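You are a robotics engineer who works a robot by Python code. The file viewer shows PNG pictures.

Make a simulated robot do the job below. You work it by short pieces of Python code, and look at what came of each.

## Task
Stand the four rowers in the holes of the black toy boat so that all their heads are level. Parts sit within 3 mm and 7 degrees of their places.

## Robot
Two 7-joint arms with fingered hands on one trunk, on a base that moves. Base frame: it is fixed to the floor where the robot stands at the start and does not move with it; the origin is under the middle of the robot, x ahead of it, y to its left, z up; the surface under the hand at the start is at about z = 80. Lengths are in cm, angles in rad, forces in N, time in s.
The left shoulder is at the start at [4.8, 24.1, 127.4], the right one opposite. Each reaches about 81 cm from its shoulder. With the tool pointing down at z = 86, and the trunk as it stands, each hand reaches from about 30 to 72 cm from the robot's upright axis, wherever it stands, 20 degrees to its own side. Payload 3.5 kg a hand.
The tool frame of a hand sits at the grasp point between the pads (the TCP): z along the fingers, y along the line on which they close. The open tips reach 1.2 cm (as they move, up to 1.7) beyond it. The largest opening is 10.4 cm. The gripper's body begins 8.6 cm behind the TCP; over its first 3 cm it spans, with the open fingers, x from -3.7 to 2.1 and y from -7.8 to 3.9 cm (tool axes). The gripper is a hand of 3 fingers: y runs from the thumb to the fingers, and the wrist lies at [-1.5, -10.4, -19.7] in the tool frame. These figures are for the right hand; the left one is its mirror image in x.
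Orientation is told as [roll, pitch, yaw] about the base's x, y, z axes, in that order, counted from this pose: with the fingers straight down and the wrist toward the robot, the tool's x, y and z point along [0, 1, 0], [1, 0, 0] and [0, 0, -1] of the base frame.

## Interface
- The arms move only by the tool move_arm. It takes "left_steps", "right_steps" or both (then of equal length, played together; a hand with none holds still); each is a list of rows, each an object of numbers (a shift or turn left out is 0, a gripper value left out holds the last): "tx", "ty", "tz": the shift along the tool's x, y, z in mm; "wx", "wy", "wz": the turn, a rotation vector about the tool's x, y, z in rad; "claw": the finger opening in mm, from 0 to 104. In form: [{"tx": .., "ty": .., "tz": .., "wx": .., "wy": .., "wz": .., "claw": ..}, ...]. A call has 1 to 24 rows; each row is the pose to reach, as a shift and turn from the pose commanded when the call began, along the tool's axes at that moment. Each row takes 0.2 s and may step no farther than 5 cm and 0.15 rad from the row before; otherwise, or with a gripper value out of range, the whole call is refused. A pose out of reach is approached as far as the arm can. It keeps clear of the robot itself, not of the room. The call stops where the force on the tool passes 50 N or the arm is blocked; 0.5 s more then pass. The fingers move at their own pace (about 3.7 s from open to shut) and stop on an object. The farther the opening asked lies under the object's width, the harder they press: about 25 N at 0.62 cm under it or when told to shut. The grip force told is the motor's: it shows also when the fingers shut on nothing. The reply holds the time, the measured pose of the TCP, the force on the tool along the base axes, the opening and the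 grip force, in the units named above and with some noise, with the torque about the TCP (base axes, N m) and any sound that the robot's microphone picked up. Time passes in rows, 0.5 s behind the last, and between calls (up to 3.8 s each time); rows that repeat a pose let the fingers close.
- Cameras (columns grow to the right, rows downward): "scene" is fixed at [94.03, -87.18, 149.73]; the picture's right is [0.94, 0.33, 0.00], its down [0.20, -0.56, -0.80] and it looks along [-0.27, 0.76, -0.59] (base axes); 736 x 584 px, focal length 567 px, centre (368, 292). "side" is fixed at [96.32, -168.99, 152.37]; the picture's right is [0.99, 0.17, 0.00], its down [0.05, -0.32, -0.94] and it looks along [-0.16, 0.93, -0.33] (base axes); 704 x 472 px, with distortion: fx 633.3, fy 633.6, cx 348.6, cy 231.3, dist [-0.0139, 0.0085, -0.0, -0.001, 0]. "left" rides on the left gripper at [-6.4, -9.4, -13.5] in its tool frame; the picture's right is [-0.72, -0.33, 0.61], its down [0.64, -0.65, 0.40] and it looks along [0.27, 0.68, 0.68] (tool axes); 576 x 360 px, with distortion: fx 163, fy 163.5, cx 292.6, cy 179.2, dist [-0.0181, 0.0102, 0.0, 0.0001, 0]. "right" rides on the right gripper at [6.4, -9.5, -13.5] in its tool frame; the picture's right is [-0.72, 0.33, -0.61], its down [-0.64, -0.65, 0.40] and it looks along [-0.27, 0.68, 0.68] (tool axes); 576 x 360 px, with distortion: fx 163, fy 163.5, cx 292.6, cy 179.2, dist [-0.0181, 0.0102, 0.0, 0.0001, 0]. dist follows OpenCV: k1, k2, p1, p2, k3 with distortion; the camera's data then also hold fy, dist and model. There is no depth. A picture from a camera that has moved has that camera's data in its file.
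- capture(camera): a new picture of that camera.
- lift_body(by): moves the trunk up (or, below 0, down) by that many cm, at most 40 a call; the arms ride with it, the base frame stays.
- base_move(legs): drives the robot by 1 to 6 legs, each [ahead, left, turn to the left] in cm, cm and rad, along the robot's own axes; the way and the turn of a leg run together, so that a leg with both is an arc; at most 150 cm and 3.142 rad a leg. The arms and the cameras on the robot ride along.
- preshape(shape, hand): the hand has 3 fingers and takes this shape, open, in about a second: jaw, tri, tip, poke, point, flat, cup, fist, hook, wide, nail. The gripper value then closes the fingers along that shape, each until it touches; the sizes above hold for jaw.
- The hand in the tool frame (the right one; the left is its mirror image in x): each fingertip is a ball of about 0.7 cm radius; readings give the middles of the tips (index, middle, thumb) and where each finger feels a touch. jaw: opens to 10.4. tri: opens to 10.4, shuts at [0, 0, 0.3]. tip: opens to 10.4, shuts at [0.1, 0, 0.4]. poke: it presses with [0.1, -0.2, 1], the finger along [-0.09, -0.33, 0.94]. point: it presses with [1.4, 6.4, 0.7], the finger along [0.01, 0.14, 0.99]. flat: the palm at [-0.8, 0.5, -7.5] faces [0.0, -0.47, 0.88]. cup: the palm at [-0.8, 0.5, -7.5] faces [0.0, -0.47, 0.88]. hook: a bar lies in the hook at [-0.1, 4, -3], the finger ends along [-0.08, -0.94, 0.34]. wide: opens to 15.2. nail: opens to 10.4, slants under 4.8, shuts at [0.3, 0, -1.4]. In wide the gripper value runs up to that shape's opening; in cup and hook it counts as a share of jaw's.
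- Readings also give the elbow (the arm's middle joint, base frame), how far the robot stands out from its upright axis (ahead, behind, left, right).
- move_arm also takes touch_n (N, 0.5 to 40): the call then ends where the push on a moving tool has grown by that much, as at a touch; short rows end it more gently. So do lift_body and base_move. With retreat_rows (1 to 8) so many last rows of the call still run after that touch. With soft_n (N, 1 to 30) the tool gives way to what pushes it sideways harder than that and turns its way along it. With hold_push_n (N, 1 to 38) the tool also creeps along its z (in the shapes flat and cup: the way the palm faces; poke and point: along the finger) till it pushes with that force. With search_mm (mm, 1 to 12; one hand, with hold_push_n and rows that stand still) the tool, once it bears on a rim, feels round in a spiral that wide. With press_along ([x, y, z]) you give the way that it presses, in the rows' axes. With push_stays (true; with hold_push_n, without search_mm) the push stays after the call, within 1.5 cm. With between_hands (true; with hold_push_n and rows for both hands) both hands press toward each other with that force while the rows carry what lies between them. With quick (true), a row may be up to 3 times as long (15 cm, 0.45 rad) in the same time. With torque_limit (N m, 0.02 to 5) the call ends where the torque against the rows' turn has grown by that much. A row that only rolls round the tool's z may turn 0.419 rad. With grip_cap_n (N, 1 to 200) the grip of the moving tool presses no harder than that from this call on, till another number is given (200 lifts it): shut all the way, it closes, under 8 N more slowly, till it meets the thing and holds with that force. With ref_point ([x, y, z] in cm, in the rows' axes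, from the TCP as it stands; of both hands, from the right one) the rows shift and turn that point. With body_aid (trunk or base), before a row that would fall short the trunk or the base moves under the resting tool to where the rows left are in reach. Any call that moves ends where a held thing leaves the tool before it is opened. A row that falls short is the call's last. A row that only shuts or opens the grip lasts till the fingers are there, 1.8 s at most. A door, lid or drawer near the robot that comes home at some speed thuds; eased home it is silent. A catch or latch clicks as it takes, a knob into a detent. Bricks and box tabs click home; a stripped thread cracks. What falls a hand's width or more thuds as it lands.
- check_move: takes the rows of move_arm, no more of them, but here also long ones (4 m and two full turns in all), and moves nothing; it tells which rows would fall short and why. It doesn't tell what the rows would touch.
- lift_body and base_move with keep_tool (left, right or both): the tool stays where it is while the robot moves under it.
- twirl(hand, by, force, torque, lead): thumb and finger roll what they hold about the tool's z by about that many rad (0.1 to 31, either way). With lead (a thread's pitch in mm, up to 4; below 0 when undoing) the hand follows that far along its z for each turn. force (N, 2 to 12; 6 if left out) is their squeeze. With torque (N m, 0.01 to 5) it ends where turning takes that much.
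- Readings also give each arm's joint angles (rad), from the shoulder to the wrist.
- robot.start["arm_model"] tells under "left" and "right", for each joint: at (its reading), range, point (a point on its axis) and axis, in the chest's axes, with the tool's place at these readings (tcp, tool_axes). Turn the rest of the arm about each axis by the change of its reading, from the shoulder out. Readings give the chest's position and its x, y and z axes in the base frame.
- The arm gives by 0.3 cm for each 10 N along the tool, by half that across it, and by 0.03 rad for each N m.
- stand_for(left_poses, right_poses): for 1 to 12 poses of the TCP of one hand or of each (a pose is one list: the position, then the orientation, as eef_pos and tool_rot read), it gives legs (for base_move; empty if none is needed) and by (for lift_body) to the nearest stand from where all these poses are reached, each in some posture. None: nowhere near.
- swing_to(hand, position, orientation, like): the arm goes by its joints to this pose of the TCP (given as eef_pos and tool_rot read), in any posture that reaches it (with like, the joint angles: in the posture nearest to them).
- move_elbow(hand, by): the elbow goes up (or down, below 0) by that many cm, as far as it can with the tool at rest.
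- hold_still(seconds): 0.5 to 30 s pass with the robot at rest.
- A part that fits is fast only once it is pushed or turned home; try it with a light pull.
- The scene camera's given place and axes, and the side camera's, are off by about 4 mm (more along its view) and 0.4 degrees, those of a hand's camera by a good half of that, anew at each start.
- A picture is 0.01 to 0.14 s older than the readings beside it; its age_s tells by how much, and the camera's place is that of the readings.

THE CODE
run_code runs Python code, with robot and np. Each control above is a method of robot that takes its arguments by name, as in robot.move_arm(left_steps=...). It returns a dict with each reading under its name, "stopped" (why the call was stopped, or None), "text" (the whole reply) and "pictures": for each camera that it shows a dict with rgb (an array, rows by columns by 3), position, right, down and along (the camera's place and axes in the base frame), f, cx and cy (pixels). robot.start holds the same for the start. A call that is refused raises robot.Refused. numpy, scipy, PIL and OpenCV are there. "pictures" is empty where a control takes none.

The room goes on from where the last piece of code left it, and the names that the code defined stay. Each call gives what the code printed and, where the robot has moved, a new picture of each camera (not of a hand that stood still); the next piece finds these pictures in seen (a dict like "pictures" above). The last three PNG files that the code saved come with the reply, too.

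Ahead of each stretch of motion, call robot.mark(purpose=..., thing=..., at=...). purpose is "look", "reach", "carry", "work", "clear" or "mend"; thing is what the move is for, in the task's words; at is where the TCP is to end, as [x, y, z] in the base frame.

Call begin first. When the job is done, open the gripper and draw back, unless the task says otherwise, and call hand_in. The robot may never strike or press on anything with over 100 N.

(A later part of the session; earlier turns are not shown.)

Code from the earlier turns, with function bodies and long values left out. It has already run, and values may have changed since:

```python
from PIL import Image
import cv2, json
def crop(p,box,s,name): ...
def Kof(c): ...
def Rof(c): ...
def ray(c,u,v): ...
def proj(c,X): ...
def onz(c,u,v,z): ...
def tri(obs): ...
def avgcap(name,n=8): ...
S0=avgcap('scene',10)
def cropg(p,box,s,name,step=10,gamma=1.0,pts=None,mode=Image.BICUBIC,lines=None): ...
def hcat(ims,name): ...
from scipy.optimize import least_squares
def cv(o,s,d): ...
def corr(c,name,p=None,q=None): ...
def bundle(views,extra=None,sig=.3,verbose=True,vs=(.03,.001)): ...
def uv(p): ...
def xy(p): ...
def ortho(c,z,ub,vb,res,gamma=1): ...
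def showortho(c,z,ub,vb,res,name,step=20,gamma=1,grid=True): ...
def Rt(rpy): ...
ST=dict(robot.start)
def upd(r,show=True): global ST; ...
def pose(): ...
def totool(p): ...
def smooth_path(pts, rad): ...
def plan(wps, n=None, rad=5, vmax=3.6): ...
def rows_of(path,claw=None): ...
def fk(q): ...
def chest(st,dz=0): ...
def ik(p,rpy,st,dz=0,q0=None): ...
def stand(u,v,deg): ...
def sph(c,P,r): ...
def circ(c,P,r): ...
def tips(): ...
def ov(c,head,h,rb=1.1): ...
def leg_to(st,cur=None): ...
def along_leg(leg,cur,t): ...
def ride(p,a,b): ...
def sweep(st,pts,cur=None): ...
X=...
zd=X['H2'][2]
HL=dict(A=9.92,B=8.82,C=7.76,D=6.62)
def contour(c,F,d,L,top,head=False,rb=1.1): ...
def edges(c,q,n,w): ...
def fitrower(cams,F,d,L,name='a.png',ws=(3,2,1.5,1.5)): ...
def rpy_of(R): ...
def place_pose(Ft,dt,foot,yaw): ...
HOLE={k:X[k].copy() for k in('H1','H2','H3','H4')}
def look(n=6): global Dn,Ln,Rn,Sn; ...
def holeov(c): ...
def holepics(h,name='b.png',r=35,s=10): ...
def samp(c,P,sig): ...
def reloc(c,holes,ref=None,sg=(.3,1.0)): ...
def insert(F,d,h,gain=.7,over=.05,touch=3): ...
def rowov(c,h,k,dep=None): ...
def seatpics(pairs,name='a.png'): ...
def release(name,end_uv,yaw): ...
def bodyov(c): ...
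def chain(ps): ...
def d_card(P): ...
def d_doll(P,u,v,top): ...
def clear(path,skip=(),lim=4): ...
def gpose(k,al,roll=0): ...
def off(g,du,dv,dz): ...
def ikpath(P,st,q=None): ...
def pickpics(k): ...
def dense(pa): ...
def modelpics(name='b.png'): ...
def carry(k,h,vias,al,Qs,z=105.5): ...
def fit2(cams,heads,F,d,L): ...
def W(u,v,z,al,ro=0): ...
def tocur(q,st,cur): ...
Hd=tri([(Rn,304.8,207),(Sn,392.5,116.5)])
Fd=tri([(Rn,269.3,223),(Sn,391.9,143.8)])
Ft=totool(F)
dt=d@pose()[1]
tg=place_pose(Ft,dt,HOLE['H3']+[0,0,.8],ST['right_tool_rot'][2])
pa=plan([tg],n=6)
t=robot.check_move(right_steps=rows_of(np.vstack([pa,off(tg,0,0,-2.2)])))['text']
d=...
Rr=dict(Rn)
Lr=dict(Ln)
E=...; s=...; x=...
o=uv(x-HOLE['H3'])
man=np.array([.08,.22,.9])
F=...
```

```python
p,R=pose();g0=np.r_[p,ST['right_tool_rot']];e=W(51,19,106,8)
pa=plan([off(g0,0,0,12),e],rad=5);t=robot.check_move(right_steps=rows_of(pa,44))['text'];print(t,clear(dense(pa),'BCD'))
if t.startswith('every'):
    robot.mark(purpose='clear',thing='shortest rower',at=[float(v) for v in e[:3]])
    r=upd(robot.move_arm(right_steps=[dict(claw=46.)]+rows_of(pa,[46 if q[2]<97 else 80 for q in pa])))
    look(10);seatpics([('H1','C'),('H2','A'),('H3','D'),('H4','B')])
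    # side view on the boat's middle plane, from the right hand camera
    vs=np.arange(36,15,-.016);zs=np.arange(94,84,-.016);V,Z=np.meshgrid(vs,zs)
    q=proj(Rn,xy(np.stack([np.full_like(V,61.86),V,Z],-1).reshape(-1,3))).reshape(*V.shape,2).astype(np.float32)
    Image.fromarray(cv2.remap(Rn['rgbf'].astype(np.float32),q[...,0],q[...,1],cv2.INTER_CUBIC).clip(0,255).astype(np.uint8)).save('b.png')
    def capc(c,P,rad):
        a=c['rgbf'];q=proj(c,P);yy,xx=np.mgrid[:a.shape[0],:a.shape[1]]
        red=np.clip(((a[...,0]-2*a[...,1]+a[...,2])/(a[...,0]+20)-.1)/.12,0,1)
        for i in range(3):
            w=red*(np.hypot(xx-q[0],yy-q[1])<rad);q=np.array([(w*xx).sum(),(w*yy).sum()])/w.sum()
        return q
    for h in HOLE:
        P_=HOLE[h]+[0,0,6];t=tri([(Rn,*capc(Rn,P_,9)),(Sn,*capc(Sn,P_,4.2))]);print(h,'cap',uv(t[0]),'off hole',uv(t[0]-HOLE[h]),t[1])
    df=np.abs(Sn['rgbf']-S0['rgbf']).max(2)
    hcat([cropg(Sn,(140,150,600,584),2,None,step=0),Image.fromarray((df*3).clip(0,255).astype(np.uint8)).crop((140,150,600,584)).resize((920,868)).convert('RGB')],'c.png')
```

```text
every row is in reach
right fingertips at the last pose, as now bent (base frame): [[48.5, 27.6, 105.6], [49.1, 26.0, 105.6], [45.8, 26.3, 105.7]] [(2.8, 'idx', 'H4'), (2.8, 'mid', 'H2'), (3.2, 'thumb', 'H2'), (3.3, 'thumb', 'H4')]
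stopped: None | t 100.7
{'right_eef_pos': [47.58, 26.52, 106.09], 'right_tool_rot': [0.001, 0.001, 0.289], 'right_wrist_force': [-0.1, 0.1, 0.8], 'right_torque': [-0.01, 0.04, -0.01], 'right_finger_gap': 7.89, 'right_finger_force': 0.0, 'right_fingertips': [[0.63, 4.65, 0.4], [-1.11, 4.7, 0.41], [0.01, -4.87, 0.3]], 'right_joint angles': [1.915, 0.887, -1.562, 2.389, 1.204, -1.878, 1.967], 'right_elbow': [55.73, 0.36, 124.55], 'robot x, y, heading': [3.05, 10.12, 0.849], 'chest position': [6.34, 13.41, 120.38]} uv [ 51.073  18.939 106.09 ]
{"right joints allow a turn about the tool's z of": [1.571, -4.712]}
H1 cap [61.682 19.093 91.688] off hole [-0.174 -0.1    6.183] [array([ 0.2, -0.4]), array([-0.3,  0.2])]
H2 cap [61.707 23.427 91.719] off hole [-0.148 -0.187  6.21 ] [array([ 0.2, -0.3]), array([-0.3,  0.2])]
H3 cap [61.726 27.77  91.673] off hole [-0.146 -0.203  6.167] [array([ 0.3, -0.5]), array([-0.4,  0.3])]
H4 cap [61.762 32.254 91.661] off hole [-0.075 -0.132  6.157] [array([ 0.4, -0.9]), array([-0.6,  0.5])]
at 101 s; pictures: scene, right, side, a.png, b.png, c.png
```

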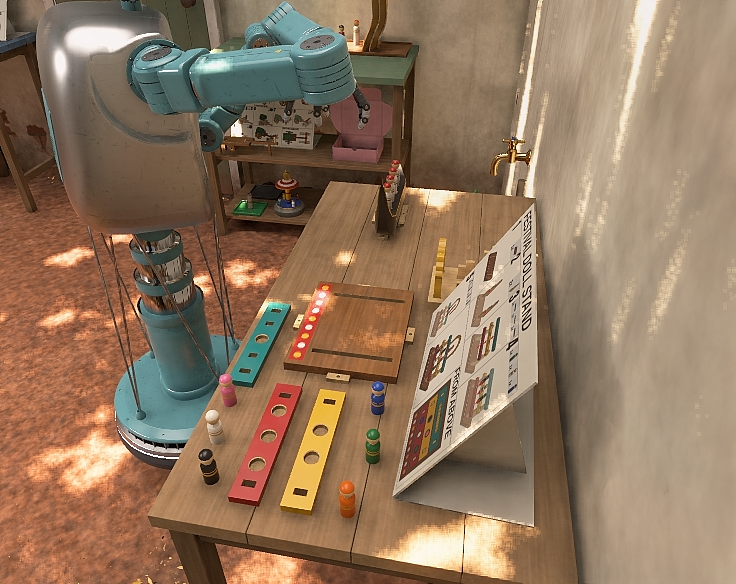

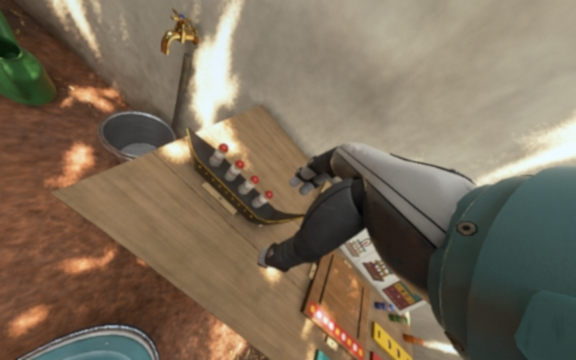

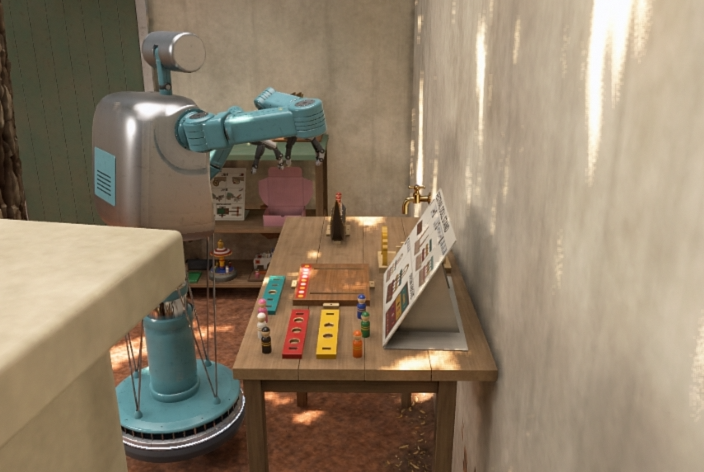

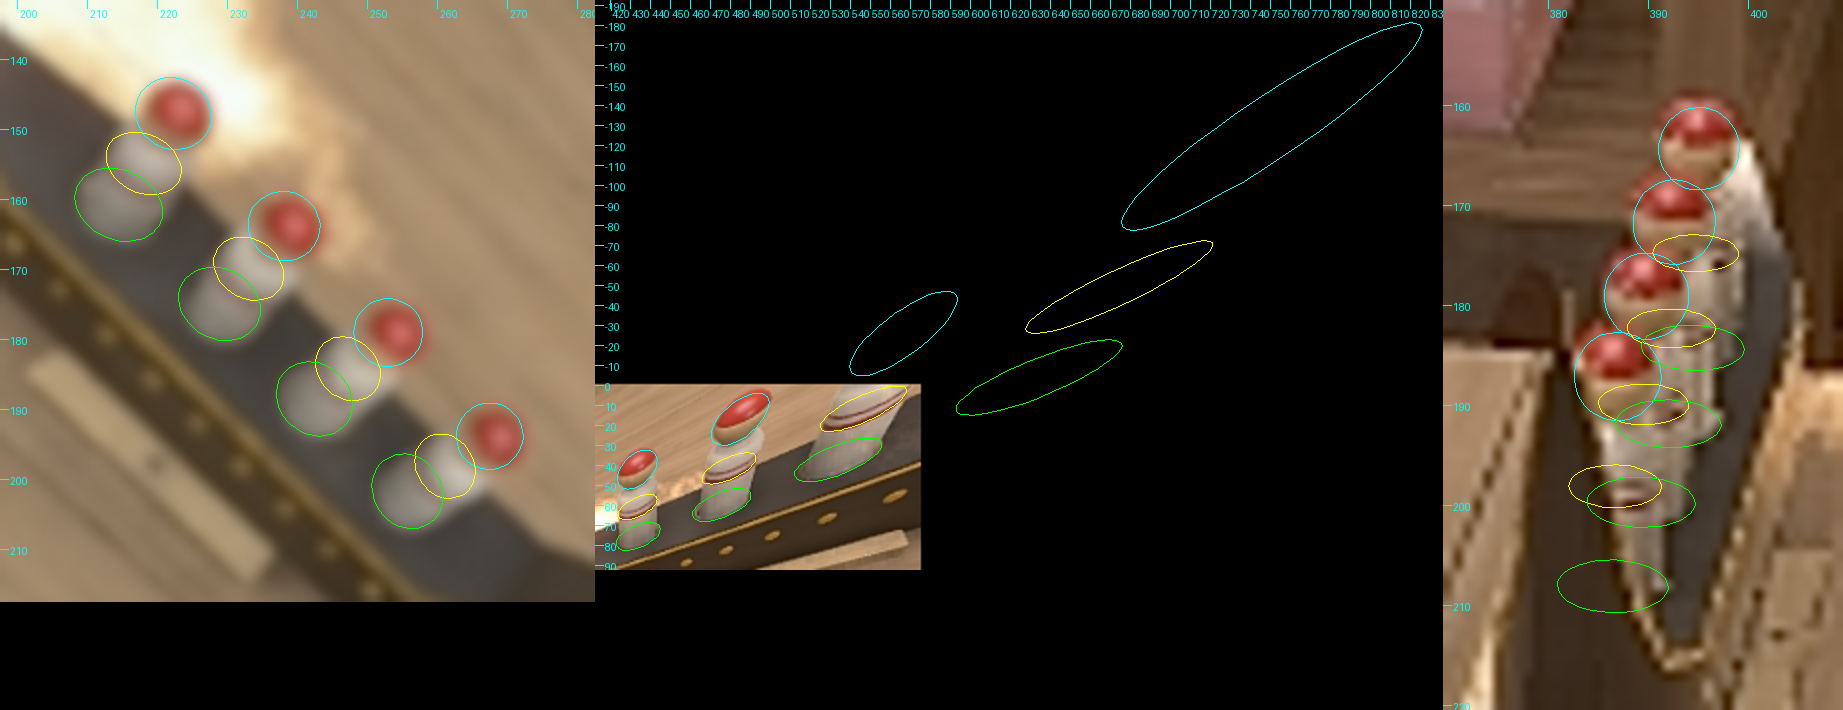

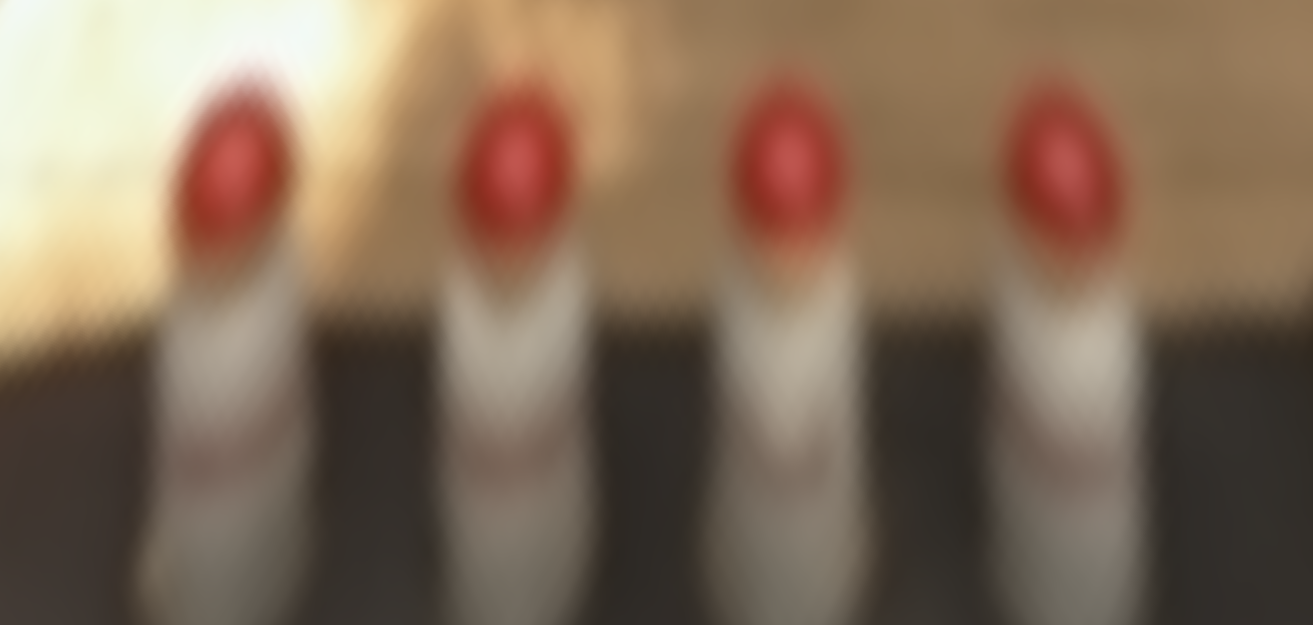

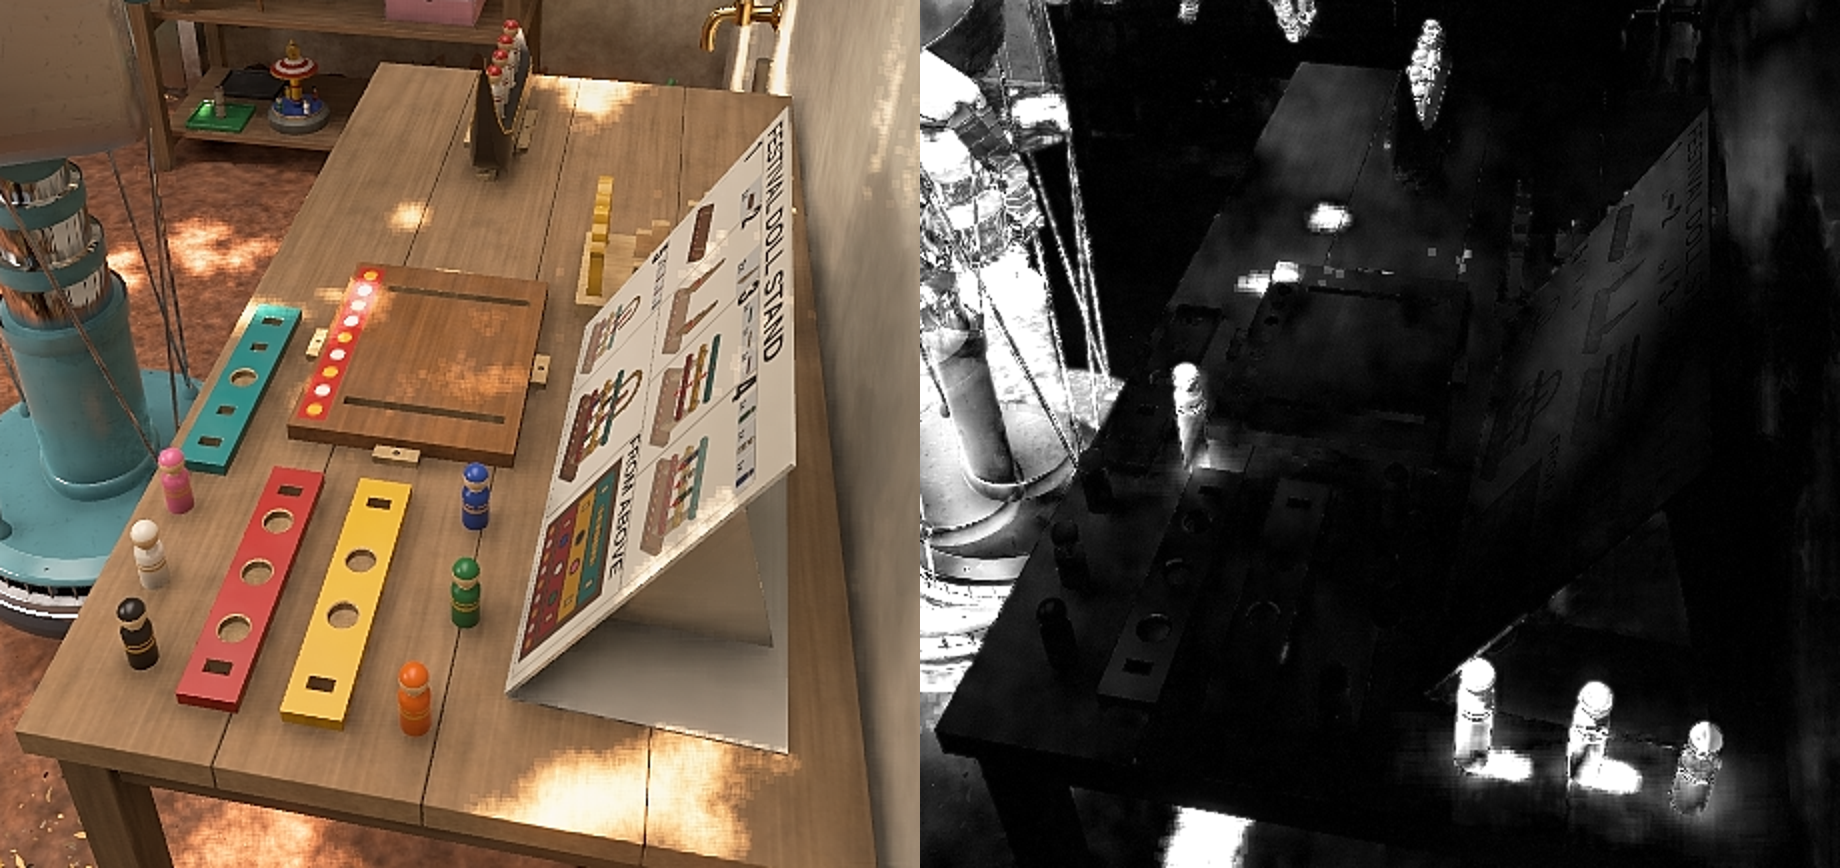

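Request:
hand_in()

```text
Handed in.
```

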